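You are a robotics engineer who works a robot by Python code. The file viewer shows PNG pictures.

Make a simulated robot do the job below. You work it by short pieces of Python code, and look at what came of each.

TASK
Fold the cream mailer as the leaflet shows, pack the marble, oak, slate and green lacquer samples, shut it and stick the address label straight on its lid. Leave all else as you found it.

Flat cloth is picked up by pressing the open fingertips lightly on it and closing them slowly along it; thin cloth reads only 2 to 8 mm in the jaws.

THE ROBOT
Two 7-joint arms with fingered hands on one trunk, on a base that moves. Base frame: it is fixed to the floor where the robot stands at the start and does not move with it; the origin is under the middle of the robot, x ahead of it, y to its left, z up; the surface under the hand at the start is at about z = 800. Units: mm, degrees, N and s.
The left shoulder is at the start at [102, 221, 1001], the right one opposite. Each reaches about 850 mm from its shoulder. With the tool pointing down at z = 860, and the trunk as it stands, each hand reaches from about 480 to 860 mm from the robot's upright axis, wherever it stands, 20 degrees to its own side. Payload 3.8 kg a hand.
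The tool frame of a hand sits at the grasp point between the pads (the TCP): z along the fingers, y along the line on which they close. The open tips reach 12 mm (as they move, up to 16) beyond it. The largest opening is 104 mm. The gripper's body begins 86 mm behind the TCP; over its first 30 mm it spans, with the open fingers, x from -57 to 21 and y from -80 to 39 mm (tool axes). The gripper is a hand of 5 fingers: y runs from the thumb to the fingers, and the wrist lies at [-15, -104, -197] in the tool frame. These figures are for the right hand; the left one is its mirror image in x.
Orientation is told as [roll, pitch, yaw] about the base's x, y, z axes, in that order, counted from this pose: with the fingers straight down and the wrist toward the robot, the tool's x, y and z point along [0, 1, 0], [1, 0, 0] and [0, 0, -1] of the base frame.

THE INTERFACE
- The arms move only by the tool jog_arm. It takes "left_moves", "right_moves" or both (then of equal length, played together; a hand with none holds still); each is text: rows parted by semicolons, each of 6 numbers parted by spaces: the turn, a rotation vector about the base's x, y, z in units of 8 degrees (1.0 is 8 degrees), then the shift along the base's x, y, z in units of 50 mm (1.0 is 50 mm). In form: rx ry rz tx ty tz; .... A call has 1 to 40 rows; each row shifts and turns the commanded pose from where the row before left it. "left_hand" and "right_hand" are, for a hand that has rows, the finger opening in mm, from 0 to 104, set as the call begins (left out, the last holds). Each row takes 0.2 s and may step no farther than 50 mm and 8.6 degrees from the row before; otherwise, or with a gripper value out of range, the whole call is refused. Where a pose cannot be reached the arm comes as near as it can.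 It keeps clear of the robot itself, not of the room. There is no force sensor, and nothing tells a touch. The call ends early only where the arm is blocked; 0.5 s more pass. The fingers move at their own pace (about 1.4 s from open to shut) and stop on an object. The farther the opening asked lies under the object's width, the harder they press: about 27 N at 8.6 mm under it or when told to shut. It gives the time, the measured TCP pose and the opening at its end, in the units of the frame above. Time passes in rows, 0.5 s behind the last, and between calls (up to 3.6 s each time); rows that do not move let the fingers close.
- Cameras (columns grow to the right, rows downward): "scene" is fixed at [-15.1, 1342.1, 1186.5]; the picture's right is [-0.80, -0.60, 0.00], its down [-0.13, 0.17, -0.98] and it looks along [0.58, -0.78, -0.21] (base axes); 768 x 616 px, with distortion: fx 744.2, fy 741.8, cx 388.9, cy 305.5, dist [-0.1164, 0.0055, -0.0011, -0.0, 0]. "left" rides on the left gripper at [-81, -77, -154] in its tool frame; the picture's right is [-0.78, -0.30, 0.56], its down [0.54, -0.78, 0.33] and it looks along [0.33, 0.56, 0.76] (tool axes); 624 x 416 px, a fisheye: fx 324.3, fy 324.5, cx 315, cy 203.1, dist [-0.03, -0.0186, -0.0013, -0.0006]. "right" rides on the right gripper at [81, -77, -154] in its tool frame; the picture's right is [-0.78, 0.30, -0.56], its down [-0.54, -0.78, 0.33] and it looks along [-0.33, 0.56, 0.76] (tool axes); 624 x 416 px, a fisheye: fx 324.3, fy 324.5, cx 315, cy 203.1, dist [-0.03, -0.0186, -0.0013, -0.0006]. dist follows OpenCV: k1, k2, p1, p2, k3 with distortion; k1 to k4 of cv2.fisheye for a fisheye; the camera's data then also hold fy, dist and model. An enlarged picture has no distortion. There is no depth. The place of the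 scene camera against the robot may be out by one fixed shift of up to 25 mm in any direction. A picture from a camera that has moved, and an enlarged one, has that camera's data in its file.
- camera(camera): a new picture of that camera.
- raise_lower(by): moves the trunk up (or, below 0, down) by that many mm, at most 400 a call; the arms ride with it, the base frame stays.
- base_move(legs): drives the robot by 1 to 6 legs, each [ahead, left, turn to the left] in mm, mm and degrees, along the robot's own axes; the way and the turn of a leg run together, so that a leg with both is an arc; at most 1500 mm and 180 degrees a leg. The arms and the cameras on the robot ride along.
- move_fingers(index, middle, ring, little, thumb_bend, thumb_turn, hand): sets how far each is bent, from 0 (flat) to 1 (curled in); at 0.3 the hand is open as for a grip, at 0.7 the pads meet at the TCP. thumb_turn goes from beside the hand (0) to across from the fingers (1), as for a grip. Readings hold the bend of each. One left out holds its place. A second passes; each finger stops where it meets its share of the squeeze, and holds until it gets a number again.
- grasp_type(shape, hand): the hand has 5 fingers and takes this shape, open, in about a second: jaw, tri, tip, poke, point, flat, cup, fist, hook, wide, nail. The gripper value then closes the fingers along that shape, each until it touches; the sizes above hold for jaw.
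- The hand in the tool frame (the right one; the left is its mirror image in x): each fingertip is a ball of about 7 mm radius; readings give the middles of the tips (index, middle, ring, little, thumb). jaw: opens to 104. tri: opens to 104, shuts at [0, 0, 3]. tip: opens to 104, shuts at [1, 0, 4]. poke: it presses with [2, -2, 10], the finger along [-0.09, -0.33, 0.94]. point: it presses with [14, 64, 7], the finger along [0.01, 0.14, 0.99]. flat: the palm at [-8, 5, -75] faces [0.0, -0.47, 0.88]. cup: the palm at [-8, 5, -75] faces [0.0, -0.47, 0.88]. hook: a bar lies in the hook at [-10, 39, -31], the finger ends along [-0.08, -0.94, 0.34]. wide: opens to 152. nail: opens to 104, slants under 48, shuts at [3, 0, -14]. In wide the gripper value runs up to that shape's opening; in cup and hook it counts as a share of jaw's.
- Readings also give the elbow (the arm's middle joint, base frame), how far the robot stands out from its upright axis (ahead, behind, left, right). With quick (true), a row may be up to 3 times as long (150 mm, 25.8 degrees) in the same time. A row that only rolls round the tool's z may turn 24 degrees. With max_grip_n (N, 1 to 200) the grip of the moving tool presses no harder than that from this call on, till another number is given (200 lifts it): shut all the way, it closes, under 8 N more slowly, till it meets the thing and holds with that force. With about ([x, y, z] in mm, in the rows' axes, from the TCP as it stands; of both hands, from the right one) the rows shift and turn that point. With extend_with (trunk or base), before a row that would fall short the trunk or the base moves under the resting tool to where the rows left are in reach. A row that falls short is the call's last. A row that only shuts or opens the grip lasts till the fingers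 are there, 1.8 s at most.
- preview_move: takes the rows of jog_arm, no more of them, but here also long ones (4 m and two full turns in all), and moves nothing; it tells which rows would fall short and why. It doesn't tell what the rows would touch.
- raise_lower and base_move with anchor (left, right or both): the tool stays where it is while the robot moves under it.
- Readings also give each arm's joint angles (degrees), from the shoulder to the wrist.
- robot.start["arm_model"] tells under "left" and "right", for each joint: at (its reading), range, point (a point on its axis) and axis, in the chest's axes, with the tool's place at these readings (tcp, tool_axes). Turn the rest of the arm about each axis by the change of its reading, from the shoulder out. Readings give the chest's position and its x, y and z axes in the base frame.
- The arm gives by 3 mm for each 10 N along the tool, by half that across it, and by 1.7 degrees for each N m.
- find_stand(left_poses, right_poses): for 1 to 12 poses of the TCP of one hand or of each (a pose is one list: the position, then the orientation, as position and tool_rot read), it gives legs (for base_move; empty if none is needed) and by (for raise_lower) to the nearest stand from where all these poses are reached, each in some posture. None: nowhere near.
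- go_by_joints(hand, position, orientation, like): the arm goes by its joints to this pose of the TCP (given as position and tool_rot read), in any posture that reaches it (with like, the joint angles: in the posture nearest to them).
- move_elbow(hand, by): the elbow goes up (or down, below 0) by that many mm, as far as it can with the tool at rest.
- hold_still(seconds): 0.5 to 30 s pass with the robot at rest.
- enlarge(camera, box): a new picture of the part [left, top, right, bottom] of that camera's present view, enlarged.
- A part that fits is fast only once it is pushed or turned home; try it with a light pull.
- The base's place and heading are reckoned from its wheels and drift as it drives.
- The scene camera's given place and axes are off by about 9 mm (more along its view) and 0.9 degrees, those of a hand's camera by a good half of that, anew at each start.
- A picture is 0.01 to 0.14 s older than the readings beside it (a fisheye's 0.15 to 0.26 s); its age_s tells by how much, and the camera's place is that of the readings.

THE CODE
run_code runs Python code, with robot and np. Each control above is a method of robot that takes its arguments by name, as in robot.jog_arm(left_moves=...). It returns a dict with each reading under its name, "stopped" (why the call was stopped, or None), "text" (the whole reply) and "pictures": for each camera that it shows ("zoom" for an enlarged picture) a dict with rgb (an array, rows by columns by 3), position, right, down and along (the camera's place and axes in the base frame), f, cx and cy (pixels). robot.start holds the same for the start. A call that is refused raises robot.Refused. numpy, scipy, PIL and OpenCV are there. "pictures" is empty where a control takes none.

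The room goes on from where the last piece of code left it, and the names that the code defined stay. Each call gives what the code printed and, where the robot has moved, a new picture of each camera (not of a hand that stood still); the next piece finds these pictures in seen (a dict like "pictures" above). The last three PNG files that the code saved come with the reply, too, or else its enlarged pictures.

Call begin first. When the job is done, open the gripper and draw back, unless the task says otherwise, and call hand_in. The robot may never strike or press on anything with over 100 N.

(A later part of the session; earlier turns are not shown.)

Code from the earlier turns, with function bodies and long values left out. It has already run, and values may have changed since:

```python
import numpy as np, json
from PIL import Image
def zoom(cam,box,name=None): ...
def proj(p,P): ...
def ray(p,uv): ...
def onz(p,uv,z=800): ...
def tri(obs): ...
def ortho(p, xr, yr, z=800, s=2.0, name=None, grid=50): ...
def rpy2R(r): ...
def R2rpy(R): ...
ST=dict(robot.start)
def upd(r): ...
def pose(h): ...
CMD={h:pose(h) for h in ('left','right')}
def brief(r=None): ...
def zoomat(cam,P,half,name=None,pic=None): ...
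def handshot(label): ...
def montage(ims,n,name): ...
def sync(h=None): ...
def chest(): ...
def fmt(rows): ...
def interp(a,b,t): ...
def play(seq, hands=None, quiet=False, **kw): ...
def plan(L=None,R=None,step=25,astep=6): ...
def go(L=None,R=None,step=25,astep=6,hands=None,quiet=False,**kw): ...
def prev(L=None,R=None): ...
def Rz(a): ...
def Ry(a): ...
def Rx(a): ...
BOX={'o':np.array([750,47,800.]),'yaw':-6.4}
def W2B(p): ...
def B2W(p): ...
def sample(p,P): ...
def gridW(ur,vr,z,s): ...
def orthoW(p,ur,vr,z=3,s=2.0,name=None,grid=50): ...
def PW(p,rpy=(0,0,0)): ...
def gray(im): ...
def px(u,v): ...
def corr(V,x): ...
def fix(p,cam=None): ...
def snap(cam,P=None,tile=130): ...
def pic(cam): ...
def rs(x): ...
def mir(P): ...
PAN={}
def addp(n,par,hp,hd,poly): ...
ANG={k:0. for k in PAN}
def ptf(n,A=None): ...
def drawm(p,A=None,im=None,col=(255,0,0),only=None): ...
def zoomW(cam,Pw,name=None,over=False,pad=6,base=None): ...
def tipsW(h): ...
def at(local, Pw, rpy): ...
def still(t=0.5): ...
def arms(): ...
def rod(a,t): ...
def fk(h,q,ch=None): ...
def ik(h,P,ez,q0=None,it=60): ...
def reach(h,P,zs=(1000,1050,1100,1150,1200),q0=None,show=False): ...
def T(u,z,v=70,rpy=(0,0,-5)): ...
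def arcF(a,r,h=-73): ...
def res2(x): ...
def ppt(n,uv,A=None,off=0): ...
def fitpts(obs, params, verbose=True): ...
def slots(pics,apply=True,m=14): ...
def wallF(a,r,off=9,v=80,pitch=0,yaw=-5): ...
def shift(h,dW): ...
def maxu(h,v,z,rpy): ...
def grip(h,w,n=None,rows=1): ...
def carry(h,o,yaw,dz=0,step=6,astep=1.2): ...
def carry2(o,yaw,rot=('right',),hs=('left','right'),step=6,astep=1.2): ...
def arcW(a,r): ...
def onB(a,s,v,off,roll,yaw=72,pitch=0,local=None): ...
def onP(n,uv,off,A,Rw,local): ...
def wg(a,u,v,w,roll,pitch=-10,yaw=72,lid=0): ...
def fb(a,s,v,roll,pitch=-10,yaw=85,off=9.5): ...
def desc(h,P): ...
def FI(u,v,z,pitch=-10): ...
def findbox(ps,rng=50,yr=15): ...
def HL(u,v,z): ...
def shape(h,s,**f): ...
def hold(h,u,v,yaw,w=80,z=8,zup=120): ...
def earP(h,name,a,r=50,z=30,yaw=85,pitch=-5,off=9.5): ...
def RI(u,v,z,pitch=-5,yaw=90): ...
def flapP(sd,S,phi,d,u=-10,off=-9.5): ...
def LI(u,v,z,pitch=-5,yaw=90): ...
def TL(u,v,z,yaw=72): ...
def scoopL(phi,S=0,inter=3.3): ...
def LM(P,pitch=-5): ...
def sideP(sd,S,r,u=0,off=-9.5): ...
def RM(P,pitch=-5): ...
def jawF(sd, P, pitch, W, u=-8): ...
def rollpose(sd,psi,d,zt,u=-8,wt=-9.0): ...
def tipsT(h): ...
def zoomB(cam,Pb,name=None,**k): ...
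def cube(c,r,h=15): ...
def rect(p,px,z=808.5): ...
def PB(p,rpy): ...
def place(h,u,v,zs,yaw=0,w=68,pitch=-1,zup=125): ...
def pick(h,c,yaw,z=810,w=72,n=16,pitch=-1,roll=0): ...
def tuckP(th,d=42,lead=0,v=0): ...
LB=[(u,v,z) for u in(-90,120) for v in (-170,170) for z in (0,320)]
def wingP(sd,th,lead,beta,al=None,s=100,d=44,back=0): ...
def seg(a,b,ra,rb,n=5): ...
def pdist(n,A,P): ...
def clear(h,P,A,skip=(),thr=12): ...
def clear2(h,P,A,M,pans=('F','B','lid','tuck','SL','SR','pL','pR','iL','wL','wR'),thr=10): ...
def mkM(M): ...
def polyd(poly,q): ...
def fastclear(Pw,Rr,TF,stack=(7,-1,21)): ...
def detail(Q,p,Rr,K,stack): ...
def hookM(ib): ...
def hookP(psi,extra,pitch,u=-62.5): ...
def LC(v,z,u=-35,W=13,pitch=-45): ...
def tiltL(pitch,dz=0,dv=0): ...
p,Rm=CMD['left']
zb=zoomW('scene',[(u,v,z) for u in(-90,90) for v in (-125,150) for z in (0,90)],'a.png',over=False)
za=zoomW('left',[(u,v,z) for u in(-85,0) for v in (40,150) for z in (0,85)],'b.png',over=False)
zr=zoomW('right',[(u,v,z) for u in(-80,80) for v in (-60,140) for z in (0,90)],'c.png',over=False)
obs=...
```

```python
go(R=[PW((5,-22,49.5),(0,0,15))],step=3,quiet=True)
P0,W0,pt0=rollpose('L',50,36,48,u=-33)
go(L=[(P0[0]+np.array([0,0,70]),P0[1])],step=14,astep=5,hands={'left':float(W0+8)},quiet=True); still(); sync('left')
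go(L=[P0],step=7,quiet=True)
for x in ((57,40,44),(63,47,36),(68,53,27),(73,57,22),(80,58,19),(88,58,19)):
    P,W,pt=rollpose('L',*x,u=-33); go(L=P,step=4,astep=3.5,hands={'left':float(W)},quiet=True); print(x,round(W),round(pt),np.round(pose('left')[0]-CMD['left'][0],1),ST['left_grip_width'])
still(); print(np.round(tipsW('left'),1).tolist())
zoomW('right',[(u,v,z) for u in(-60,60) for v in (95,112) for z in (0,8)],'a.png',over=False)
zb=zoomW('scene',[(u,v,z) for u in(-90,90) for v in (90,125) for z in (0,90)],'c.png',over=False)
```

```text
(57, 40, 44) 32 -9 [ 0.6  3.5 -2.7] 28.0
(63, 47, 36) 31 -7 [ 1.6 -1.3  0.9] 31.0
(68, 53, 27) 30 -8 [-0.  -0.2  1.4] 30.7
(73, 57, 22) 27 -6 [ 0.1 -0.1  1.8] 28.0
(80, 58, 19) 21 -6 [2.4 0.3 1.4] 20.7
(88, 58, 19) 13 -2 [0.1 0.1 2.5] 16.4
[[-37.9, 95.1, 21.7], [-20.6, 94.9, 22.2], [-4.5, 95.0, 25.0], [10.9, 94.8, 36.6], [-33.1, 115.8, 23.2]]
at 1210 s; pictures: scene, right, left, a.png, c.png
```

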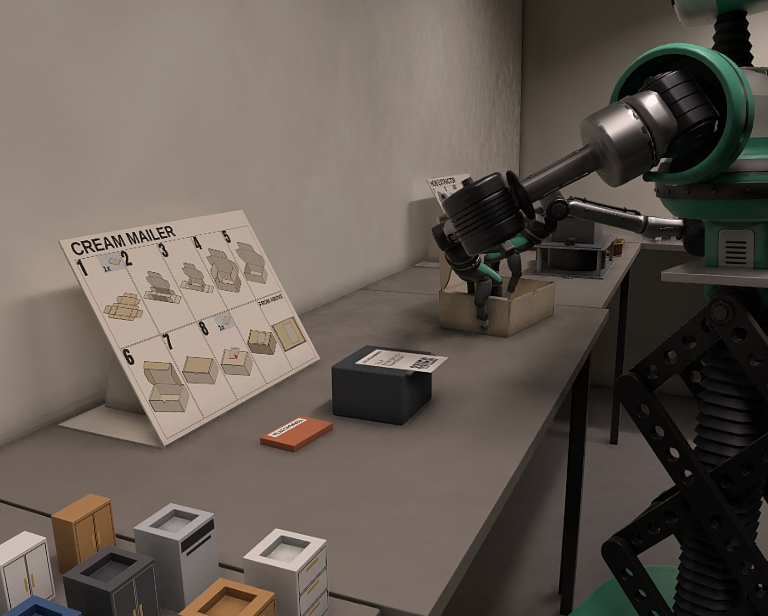

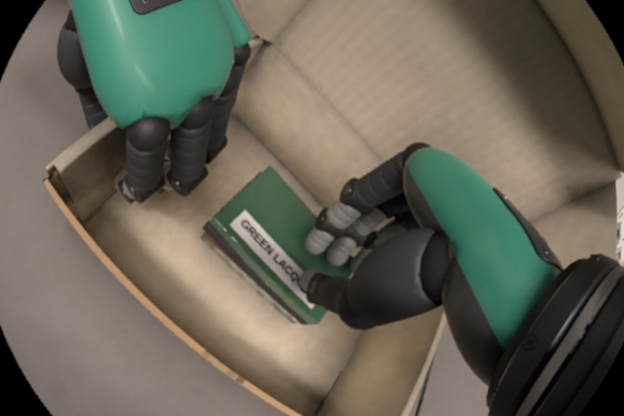

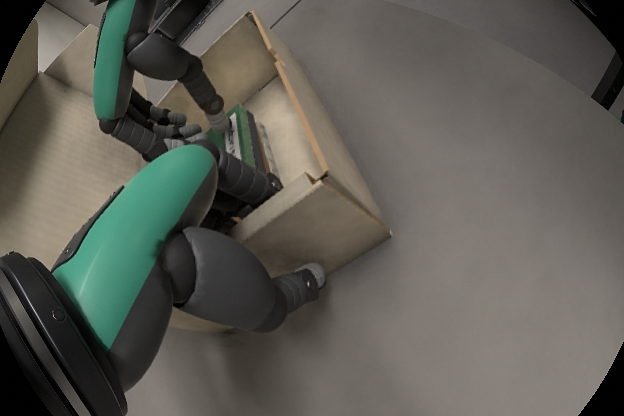

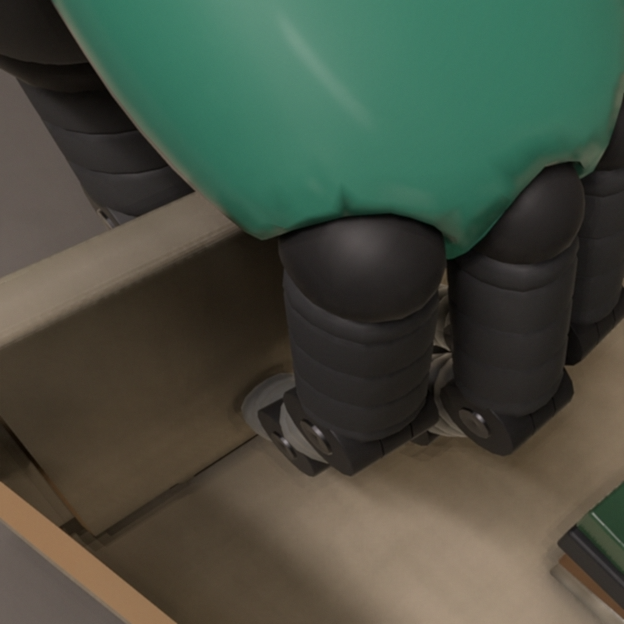

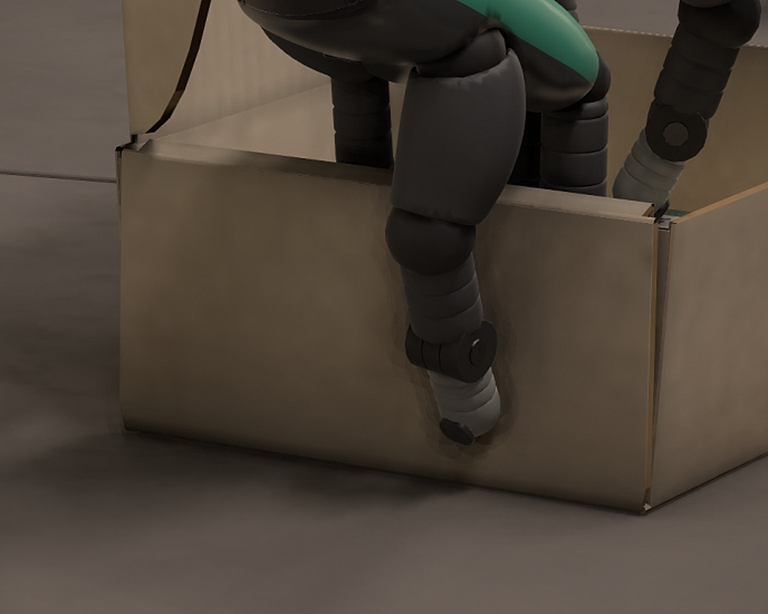

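```python
print(brief() if callable(brief) else brief)
print(arms())
print(BOX, ANG)
```

```text
t=1209.5 stop=None
 l p=[671.7, 101.2, 824.5] rot=[0.0, -2.1, -89.2] w=13.8 err=[ 1.  -0.3  1.5] aerr=[-0.1 -0.   0.2]
 r p=[708.7, -27.4, 854.9] rot=[0.0, -0.2, 15.5] w=11.0 err=[-1.3  0.8  5.4] aerr=[ 0.1 -0.2 -0.1]
None
left elbow [483.0, 463.7, 1083.1] q [56.1, 41.9, -73.9, 92.6, 89.1, -50.6, -45.6]
right elbow [354.8, -267.6, 1000.8] q [33.4, 29.5, -45.5, 103.8, 25.6, -69.0, 26.9]
None
{'o': array([704.80082236,  -6.24238168, 800.        ]), 'yaw': np.float64(0.565116682318882)} {'floor': 0.0, 'F': 86.1248989168773, 'B': 86.72134720428075, 'lid': 0.21658396600299287, 'tuck': 63.03387155462004, 'eBL': 94, 'eFL': 94, 'wL': 55.55473643556817, 'SL': 86.13943949862661, 'pL': 88.68883897810079, 'iL': 61.23060664611307, 'eBR': 94, 'eFR': 90, 'wR': 61.79323879993147, 'SR': 90, 'pR': 90, 'iR': 88}
at 1210 s; pictures: none, as the robot has not moved
```

```python
for c in ['right','left','scene']:
    p=snap(c); Image.fromarray(p['rgb']).save(f'{c}.png')
```

```text
at 1210 s; pictures: right.png, left.png, scene.png
```

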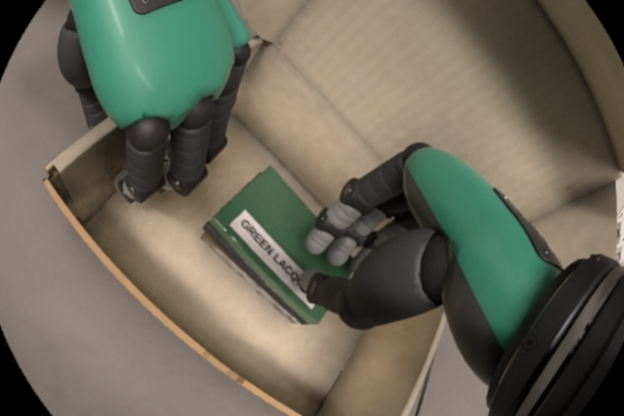

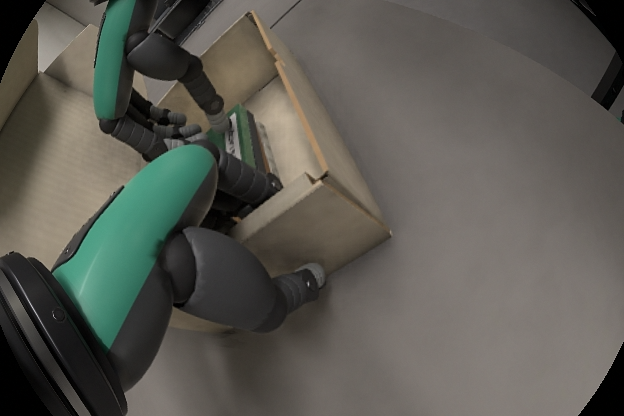

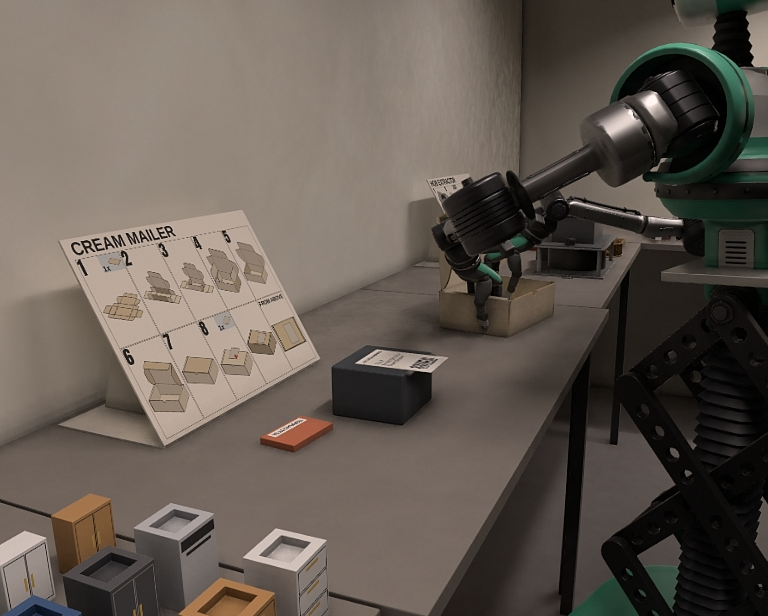

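```python
z=zoomW('right',[(-77,100,0),(-77,113,80),(77,113,80),(77,100,0)],'a.png')
z=zoomW('left',[(-80,95,60),(-80,120,90),(-20,120,90),(-20,95,60)],'b.png')
print(tipsW('left'))
```

```text
[[-37.88775519  95.12701852  21.66026266]
 [-20.58674665  94.91646516  22.17091997]
 [ -4.48689288  94.98513624  24.97270384]
 [ 10.91410287  94.77380762  36.59056381]
 [-33.07253435 115.81737771  23.20385757]]
at 1210 s; pictures: a.png, b.png
```

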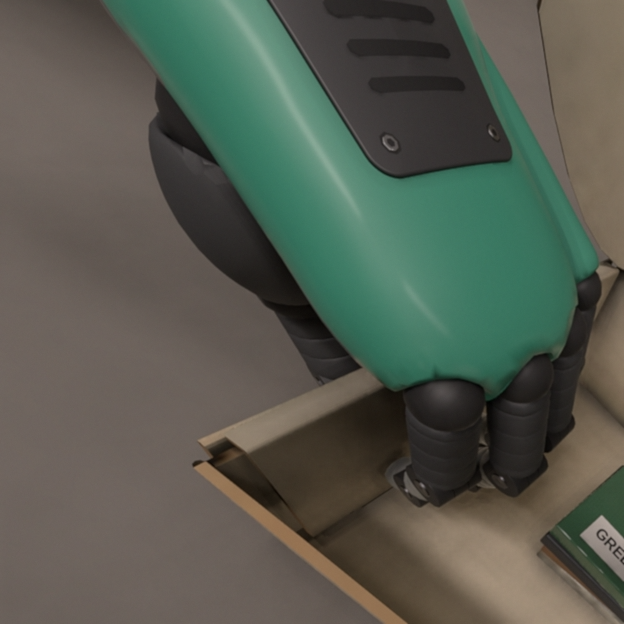

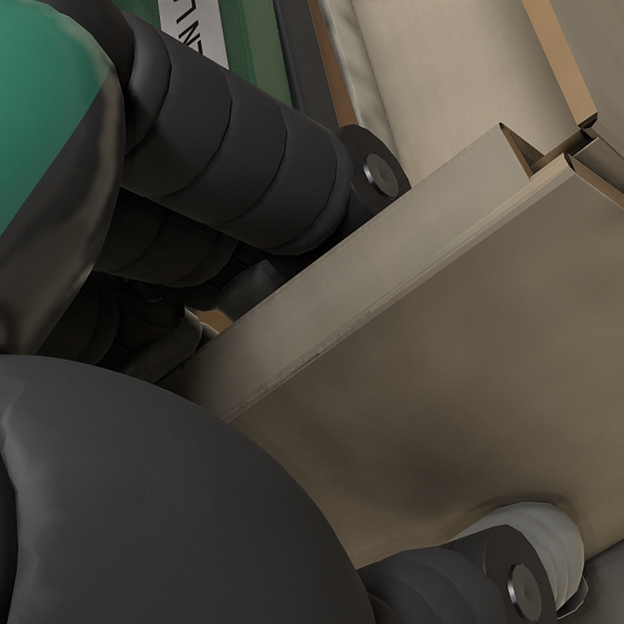

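```python
still(0.5)
print(ST['left_fingertips'], ST['left_grip_width'])
print(ST['text'] if 'text' in ST else ST.keys())
```

```text
[[-5.9, 12.5, 3.3], [11.4, 12.8, 2.8], [27.6, 12.3, -0.4], [42.5, 11.8, -11.3], [0.2, -9.8, 2.3]] 13.5
time_s: 1210.0
left_position: [672.7, 100.8, 825.0]
left_tool_rot: [0.1, -1.9, -89.3]
left_grip_width: 13.5
left_shape: jaw
left_bend: [0.67, 0.66, 0.66, 0.68, 0.65, 1.0]
left_fingertips: [[-5.9, 12.5, 3.3], [11.4, 12.8, 2.8], [27.6, 12.3, -0.4], [42.5, 11.8, -11.3], [0.2, -9.8, 2.3]]
left_joint angles: [56.1, 41.8, -74.0, 92.5, 89.0, -50.5, -45.6]
left_elbow: [483.0, 463.7, 1083.1]
right_position: [708.5, -27.5, 855.0]
right_tool_rot: [0.1, -0.2, 15.5]
right_grip_width: 9.9
right_shape: jaw
right_bend: [0.67, 0.67, 0.67, 0.67, 0.66, 1.0]
right_fingertips: [[6.3, 11.2, 4.0], [-11.0, 11.7, 4.5], [-28.4, 12.2, -0.5], [-42.9, 13.8, -12.9], [-0.4, -12.3, 3.9]]
right_joint angles: [33.4, 29.5, -45.5, 103.9, 25.6, -69.1, 26.9]
right_elbow: [354.8, -267.6, 1000.8]
trunk travel left (down, up): [-296.0, 161.0]
robot x, y, heading: [218.9, 91.9, -6.1]
stands out: [560.0, 362.0, 469.0, 423.0]
chest position: [206.7, 96.3, 1223.9]
chest axes: [[0.9913, -0.1124, -0.0687], [0.1127, 0.9936, 0.0002], [0.0683, -0.0079, 0.9976]]
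at 1210 s; pictures: scene
```

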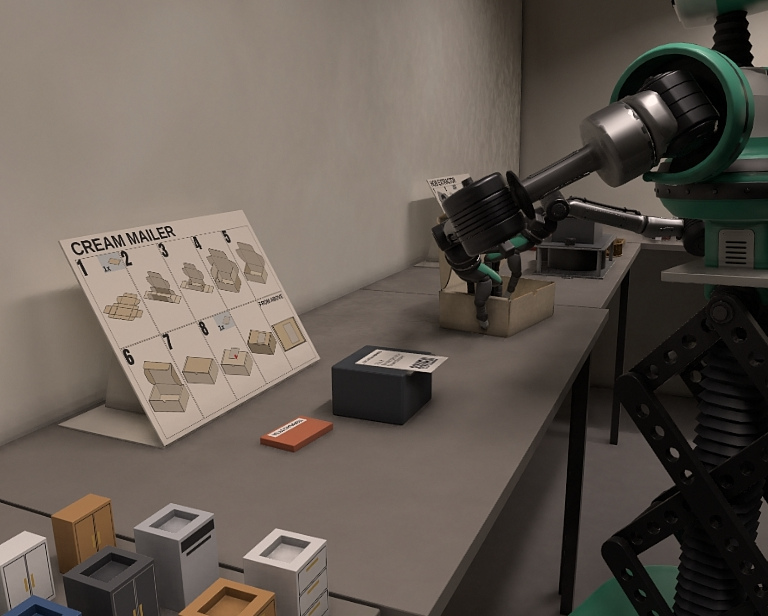

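```python
grip('left',8,rows=3)
print(ST['left_fingertips'], ST['left_grip_width'])
z=zoomW('right',[(-77,100,0),(-77,113,80),(77,113,80),(77,100,0)],'a.png')
z=zoomW('left',[(-80,95,60),(-80,120,90),(-20,120,90),(-20,95,60)],'b.png')
```

```text
grip left 11.5 None
[[-5.3, 10.7, 2.8], [10.6, 12.6, 3.4], [27.6, 11.9, 0.2], [43.4, 11.7, -11.8], [-0.5, -8.6, 2.6]] 11.5
at 1211 s; pictures: scene, a.png, b.png
```

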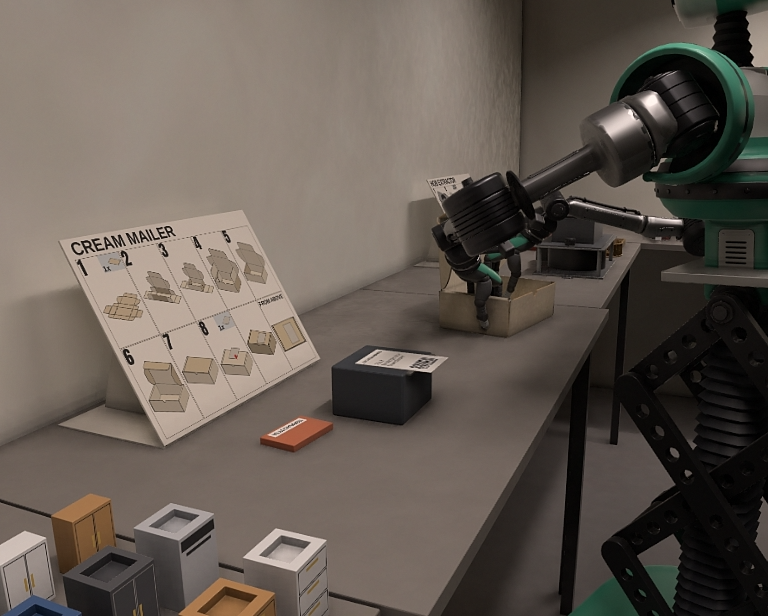

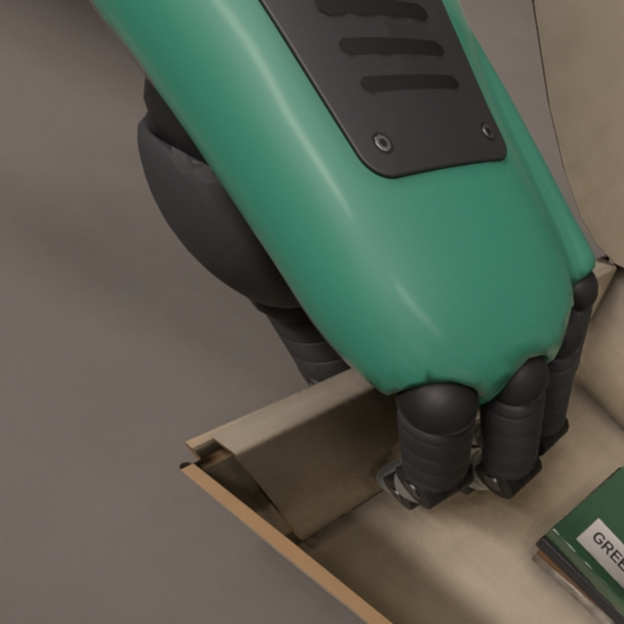

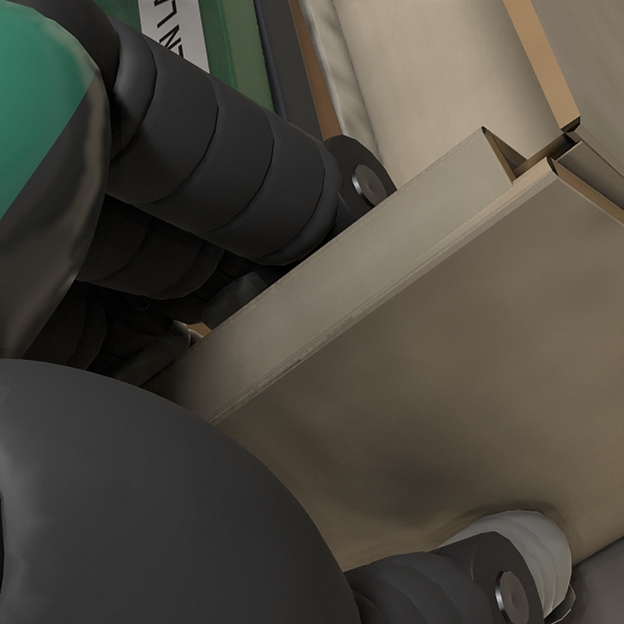

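```python
z=zoomW('right',[(-77,90,0),(-77,110,20),(-35,110,20),(-35,90,0)],'a.png')
z=zoomW('left',[(-77,-90,0),(-77,-113,80),(20,-113,80),(20,-90,0)],'b.png')
print(PAN['iL'] if 'iL' in PAN else PAN.keys())
print(PAN['pL'], PAN['SL'])
```

```text
{'par': 'pL', 'hp': array([  0. , 197. ,   1.5]), 'hd': array([1., 0., 0.]), 'poly': array([[ 74. , 197. ,   1.5],
       [ 71. , 269. ,   1.5],
       [ 55. , 269. ,   1.5],
       [ 54. , 272. ,   1.5],
       [ 27. , 272. ,   1.5],
       [ 26. , 269. ,   1.5],
       [-26. , 269. ,   1.5],
       [-27. , 272. ,   1.5],
       [-54. , 272. ,   1.5],
       [-55. , 269. ,   1.5],
       [-71. , 269. ,   1.5],
       [-74. , 197. ,   1.5]])}
{'par': 'SL', 'hp': array([  0. , 189. ,   1.5]), 'hd': array([1., 0., 0.]), 'poly': array([[ 74. , 189. ,   1.5],
       [ 74. , 197. ,   1.5],
       [-74. , 197. ,   1.5],
       [-74. , 189. ,   1.5]])} {'par': 'floor', 'hp': array([  0. , 113. ,   1.5]), 'hd': array([1., 0., 0.]), 'poly': array([[ 78. , 113. ,   1.5],
       [ 78. , 189. ,   1.5],
       [-78. , 189. ,   1.5],
       [-78. , 113. ,   1.5]])}
at 1211 s; pictures: a.png, b.png
```

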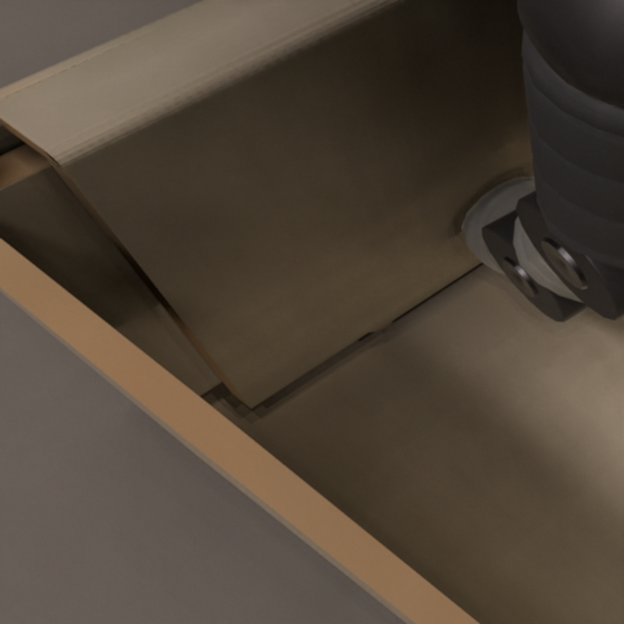

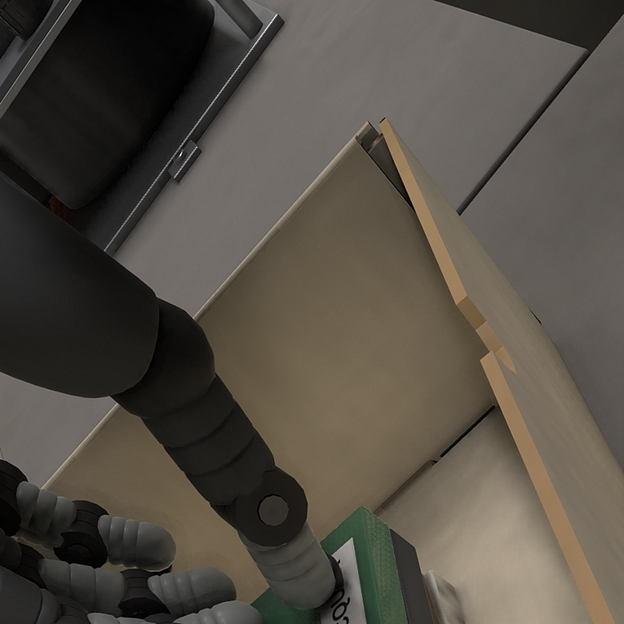

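```python
grip('left',4,rows=3)
z=zoomW('right',[(-77,90,0),(-77,110,20),(-35,110,20),(-35,90,0)],'a.png')
grip('left',13,rows=2); grip('left',18,rows=2); grip('left',25,rows=2)
z=zoomW('right',[(-77,90,0),(-77,110,20),(-35,110,20),(-35,90,0)],'b.png')
z=zoomW('left',[(-80,95,60),(-80,120,90),(-20,120,90),(-20,95,60)],'c.png')
```

```text
grip left 8.3 None
grip left 13.6 None
grip left 19.1 None
grip left 26.3 None
at 1215 s; pictures: scene, left, a.png, b.png, c.png
```

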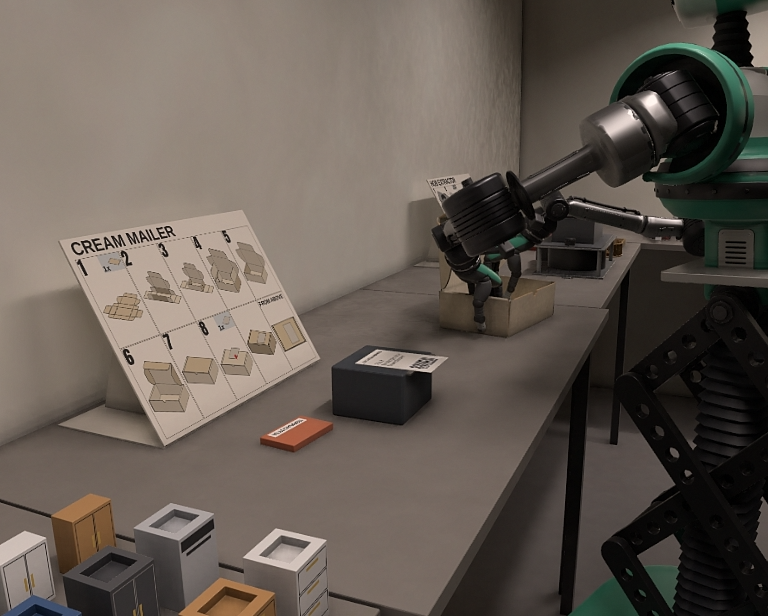

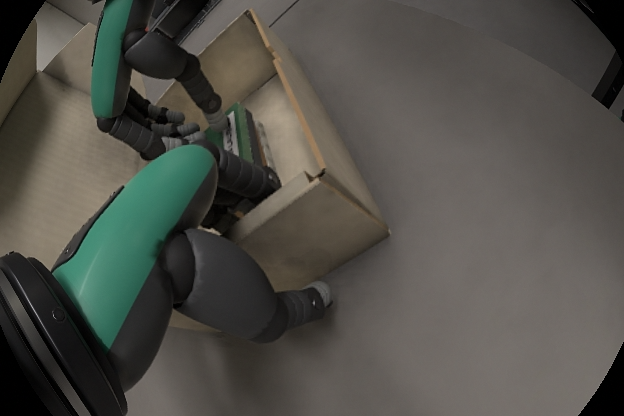

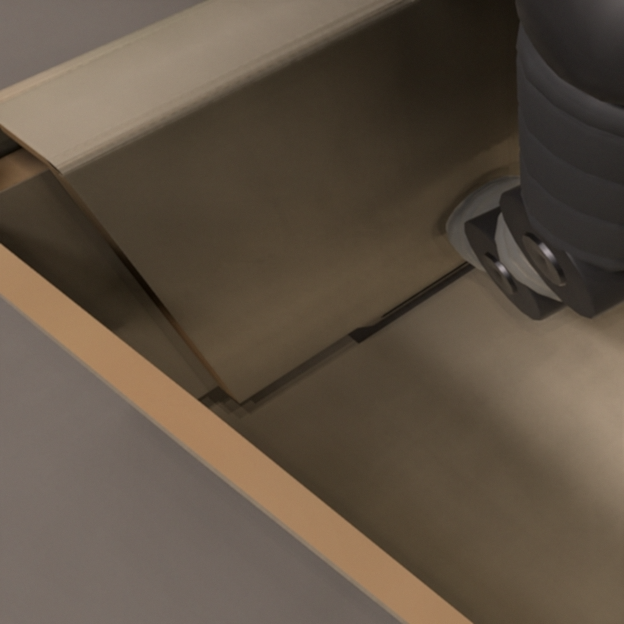

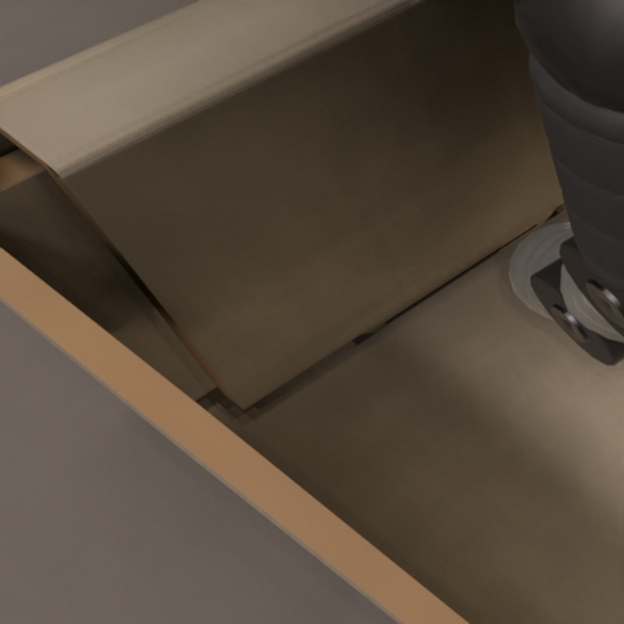

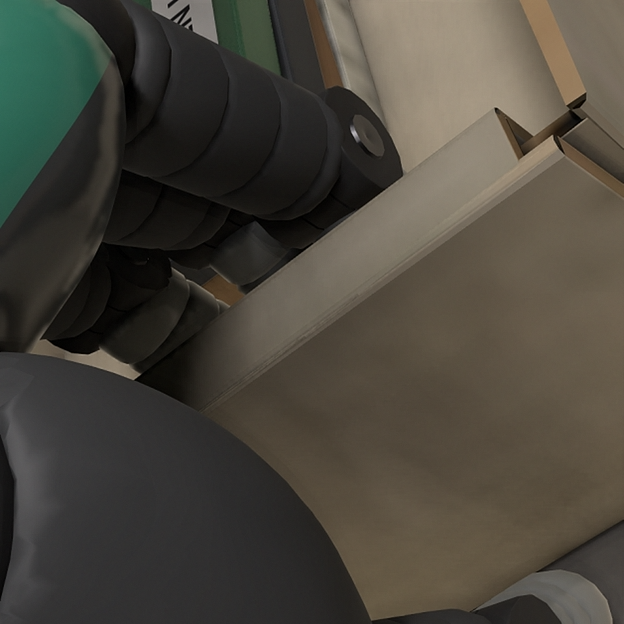

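```python
grip('left',42,rows=2)
p,R=CMD['left']
go(L=[(p+[0,0,60],R),(p+[-15,25,140],R)],step=15)
z=zoomW('right',[(-77,100,0),(-77,113,80),(77,113,80),(77,100,0)],'a.png')
z=zoomW('left',[(-77,-100,0),(-77,113,80),(77,113,80),(77,-113,80)],'b.png')
```

```text
grip left 42.6 None
t=1218.3 stop=None
 l p=[656.0, 125.6, 961.8] rot=[0.0, -1.9, -89.2] w=42.6 err=[ 0.3 -0.9 -1.2] aerr=[0.1 0.  0.2]
 r p=[708.6, -27.3, 854.9] rot=[0.0, 0.0, 15.5] w=10.4 err=[-1.4  0.9  5.4] aerr=[-0.   0.  -0.1]
at 1218 s; pictures: scene, left, a.png, b.png
```

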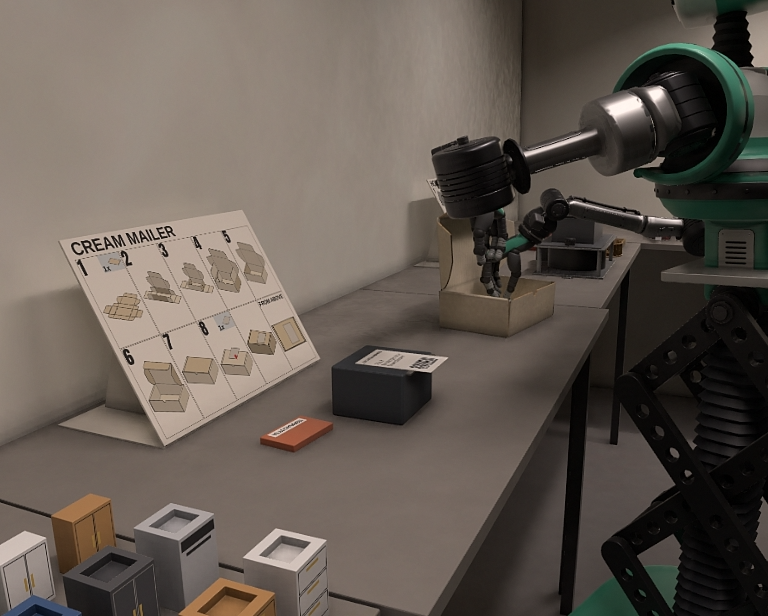

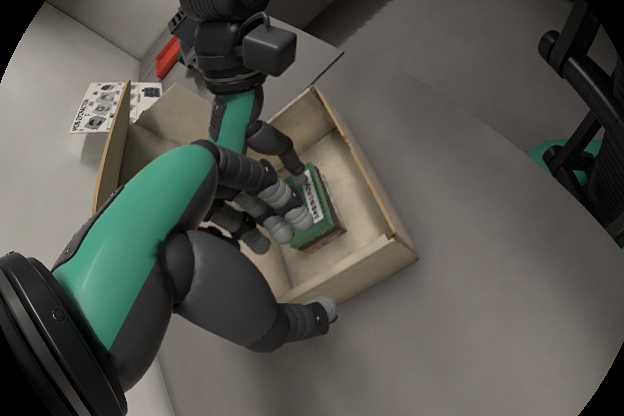

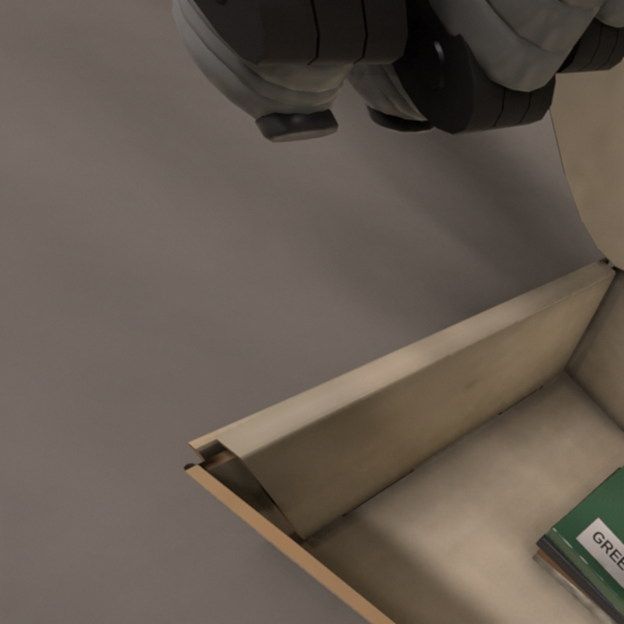

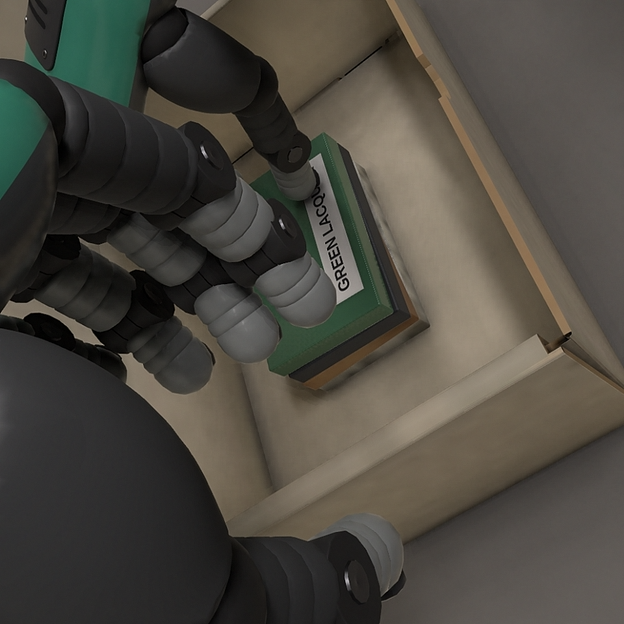

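```python
z=zoomW('right',[(20,95,0),(20,110,15),(65,110,15),(65,95,0)],'a.png')
z=zoomW('right',[(-20,95,0),(-20,110,15),(-65,110,15),(-65,95,0)],'b.png')
z=zoomW('left',[(-20,-95,0),(-20,-110,15),(-70,-110,15),(-70,-95,0)],'c.png')
```

```text
at 1218 s; pictures: a.png, b.png, c.png
```

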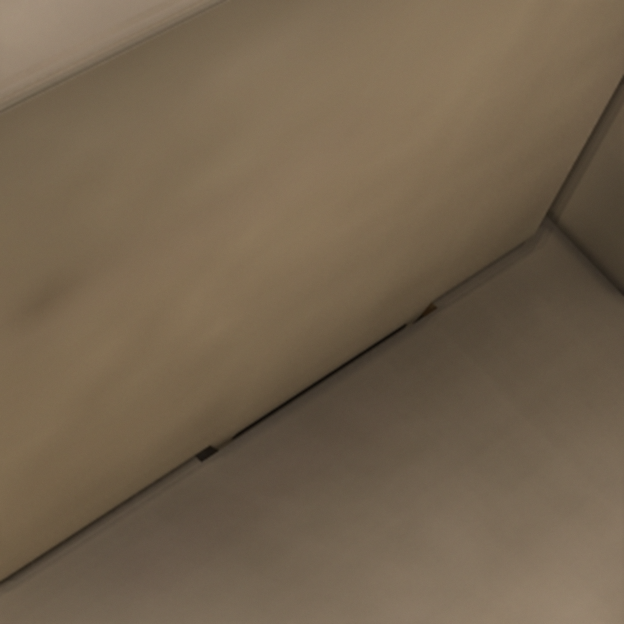

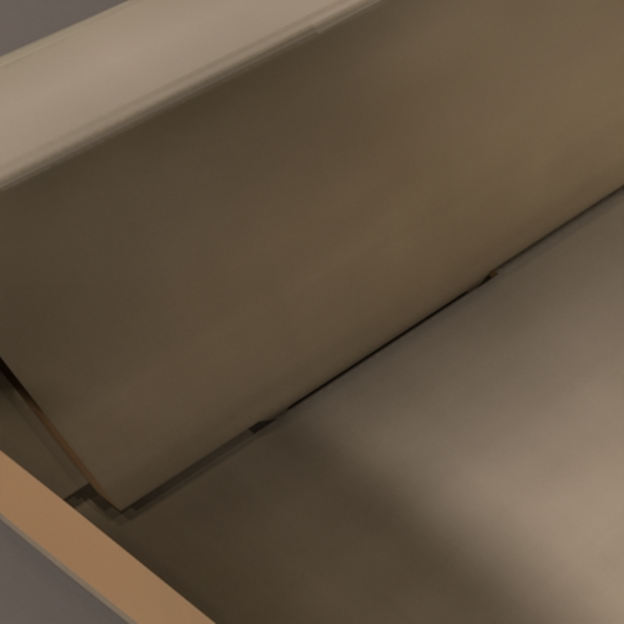

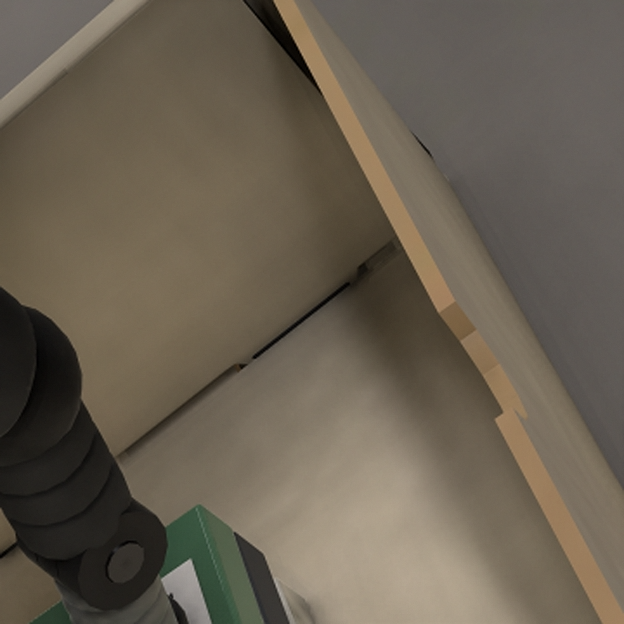

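```python
ANG.update(SL=90,pL=90,iL=88)
print(CMD['right'][0], B2W(CMD['right'][0]))
p,R=CMD['right']
go(R=[(p+[0,0,15],R),(p+[-15,-5,70],R),(p+[-50,-60,130],R)],step=15)
z=zoomW('left',[(-77,-100,0),(-77,-113,80),(77,-113,80),(77,-100,0)],'a.png')
```

```text
[710.01756487 -28.19199666 849.5       ] [  5.  -22.   49.5]
t=1220.8 stop=None
 l p=[657.2, 125.7, 962.4] rot=[-0.1, -1.9, -89.2] w=42.6 err=[ 1.5 -0.8 -0.6] aerr=[0.1 0.1 0.2]
 r p=[657.5, -89.3, 979.2] rot=[0.0, 0.0, 15.4] w=9.4 err=[-2.5 -1.1 -0.3] aerr=[-0.   0.  -0.2]
at 1221 s; pictures: scene, right, a.png
```

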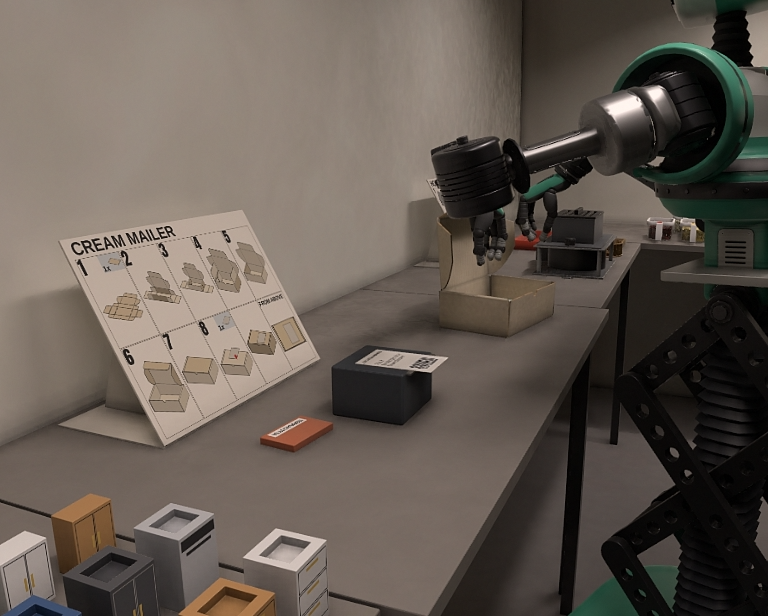

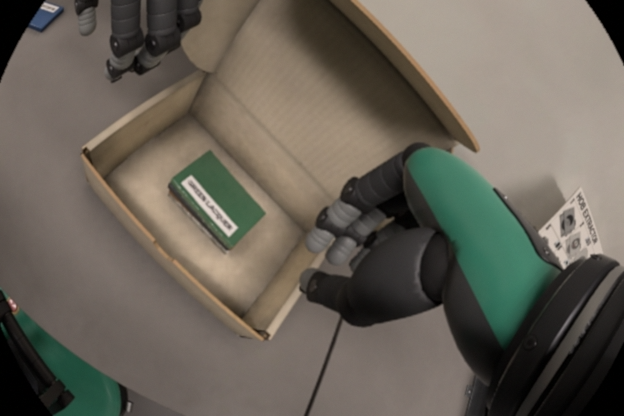

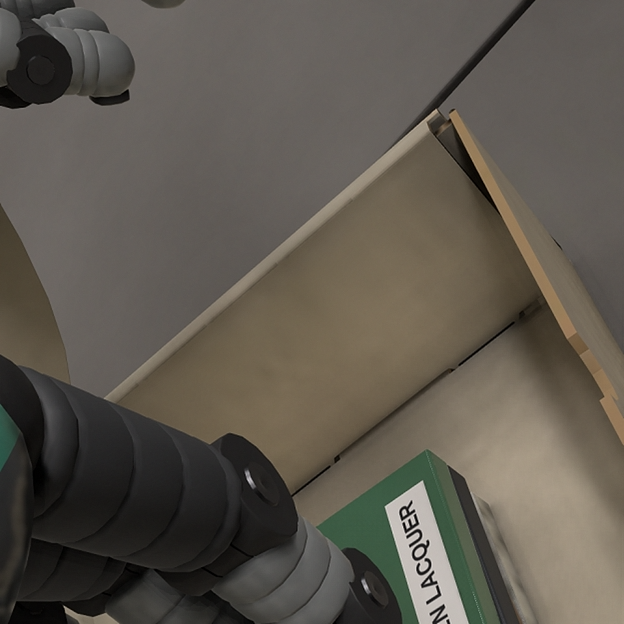

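```python
z1=zoomW('right',[(-85,-95,65),(-85,-120,90),(-55,-120,90),(-55,-95,65)],'a.png')
z2=zoomW('right',[(-85,95,65),(-85,120,90),(-55,120,90),(-55,95,65)],'b.png')
z3=zoomW('left',[(-20,-100,0),(-20,-108,10),(-60,-108,10),(-60,-100,0)],'c.png')
```

```text
at 1221 s; pictures: a.png, b.png, c.png
```

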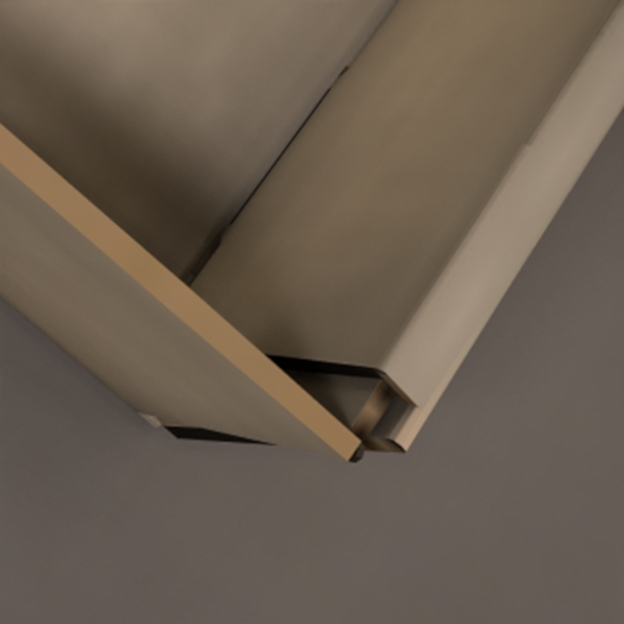

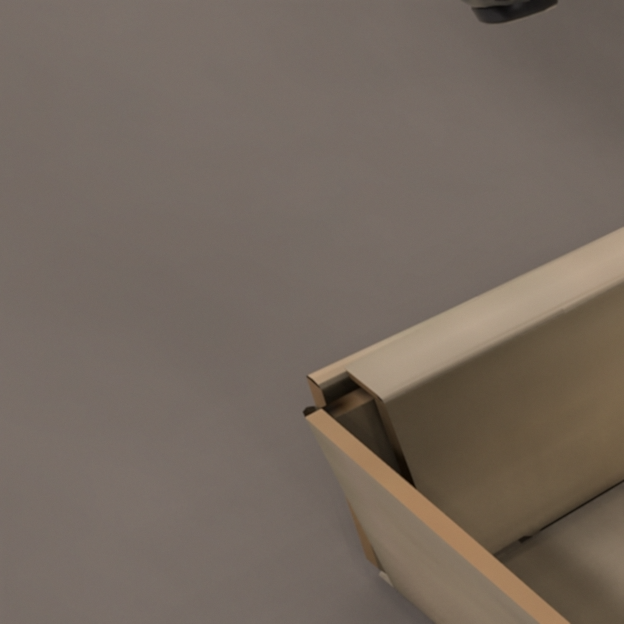

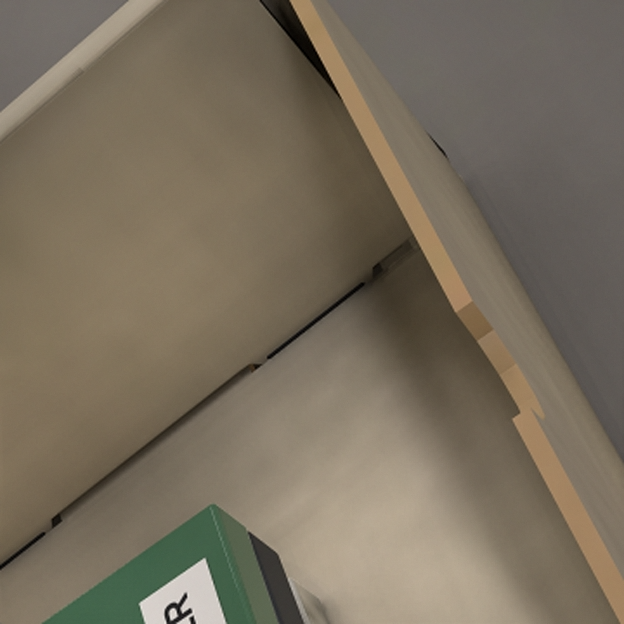

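```python
z4=zoomW('left',[(-80,-100,70),(-80,-115,85),(-65,-115,85),(-65,-100,70)],'a.png')
z5=zoomW('left',[(-80,100,70),(-80,115,85),(-65,115,85),(-65,100,70)],'b.png')
```

```text
at 1221 s; pictures: a.png, b.png
```

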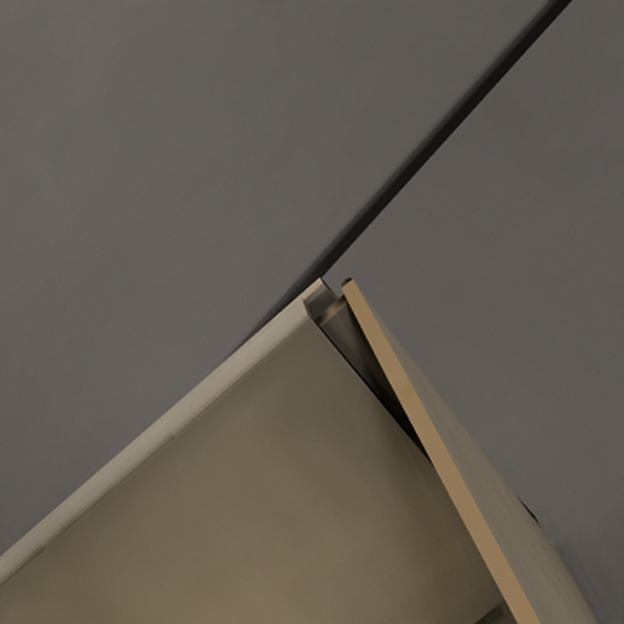

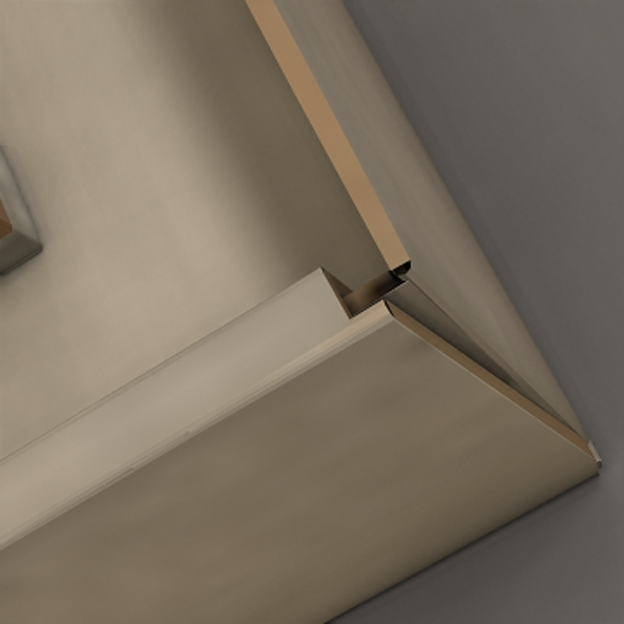

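```python
for nm,o in [('R inner',[(z1,(384,371)),(z4,(308,316))]),('R strip outer',[(z1,(417,405)),(z4,(303,298))]),('R wall corner',[(z1,(407,451)),(z4,(320,277))]),('R front corner',[(z1,(349,460)),(z4,(353,279))]),
             ('L inner',[(z2,(382,399)),(z5,(321,267))]),('L strip outer',[(z2,(349,372)),(z5,(350,318))]),('L wall corner',[(z2,(308,376)),(z5,(389,315))]),('L front corner',[(z2,(305,417)),(z5,(410,260))])]:
    X,r=tri(o); print(nm,np.round(B2W(X),1),r)
```

```text
R inner [ -70.6 -121.    69.9] [0.0, 0.0]
R strip outer [ -70.8 -127.    69.2] [0.1, 0.1]
R wall corner [ -75.  -129.3   68.5] [0.0, 0.0]
R front corner [ -79.6 -124.4   67.4] [0.0, 0.0]
L inner [-74.2 101.5  72.8] [0.3, 0.3]
L strip outer [-74.2 108.   71.5] [0.3, 0.3]
L wall corner [-78.5 110.   71.6] [0.1, 0.1]
L front corner [-83.  105.1  70.5] [0.2, 0.2]
at 1221 s; pictures: none, as the robot has not moved
```

```python
zr=zoomW('right',LB,'a.png',over=True)
zs=zoomW('scene',LB,'b.png',over=True)
Image.fromarray(zs['rgb']).save('c.png')
```

```text
at 1221 s; pictures: a.png, b.png, c.png
```

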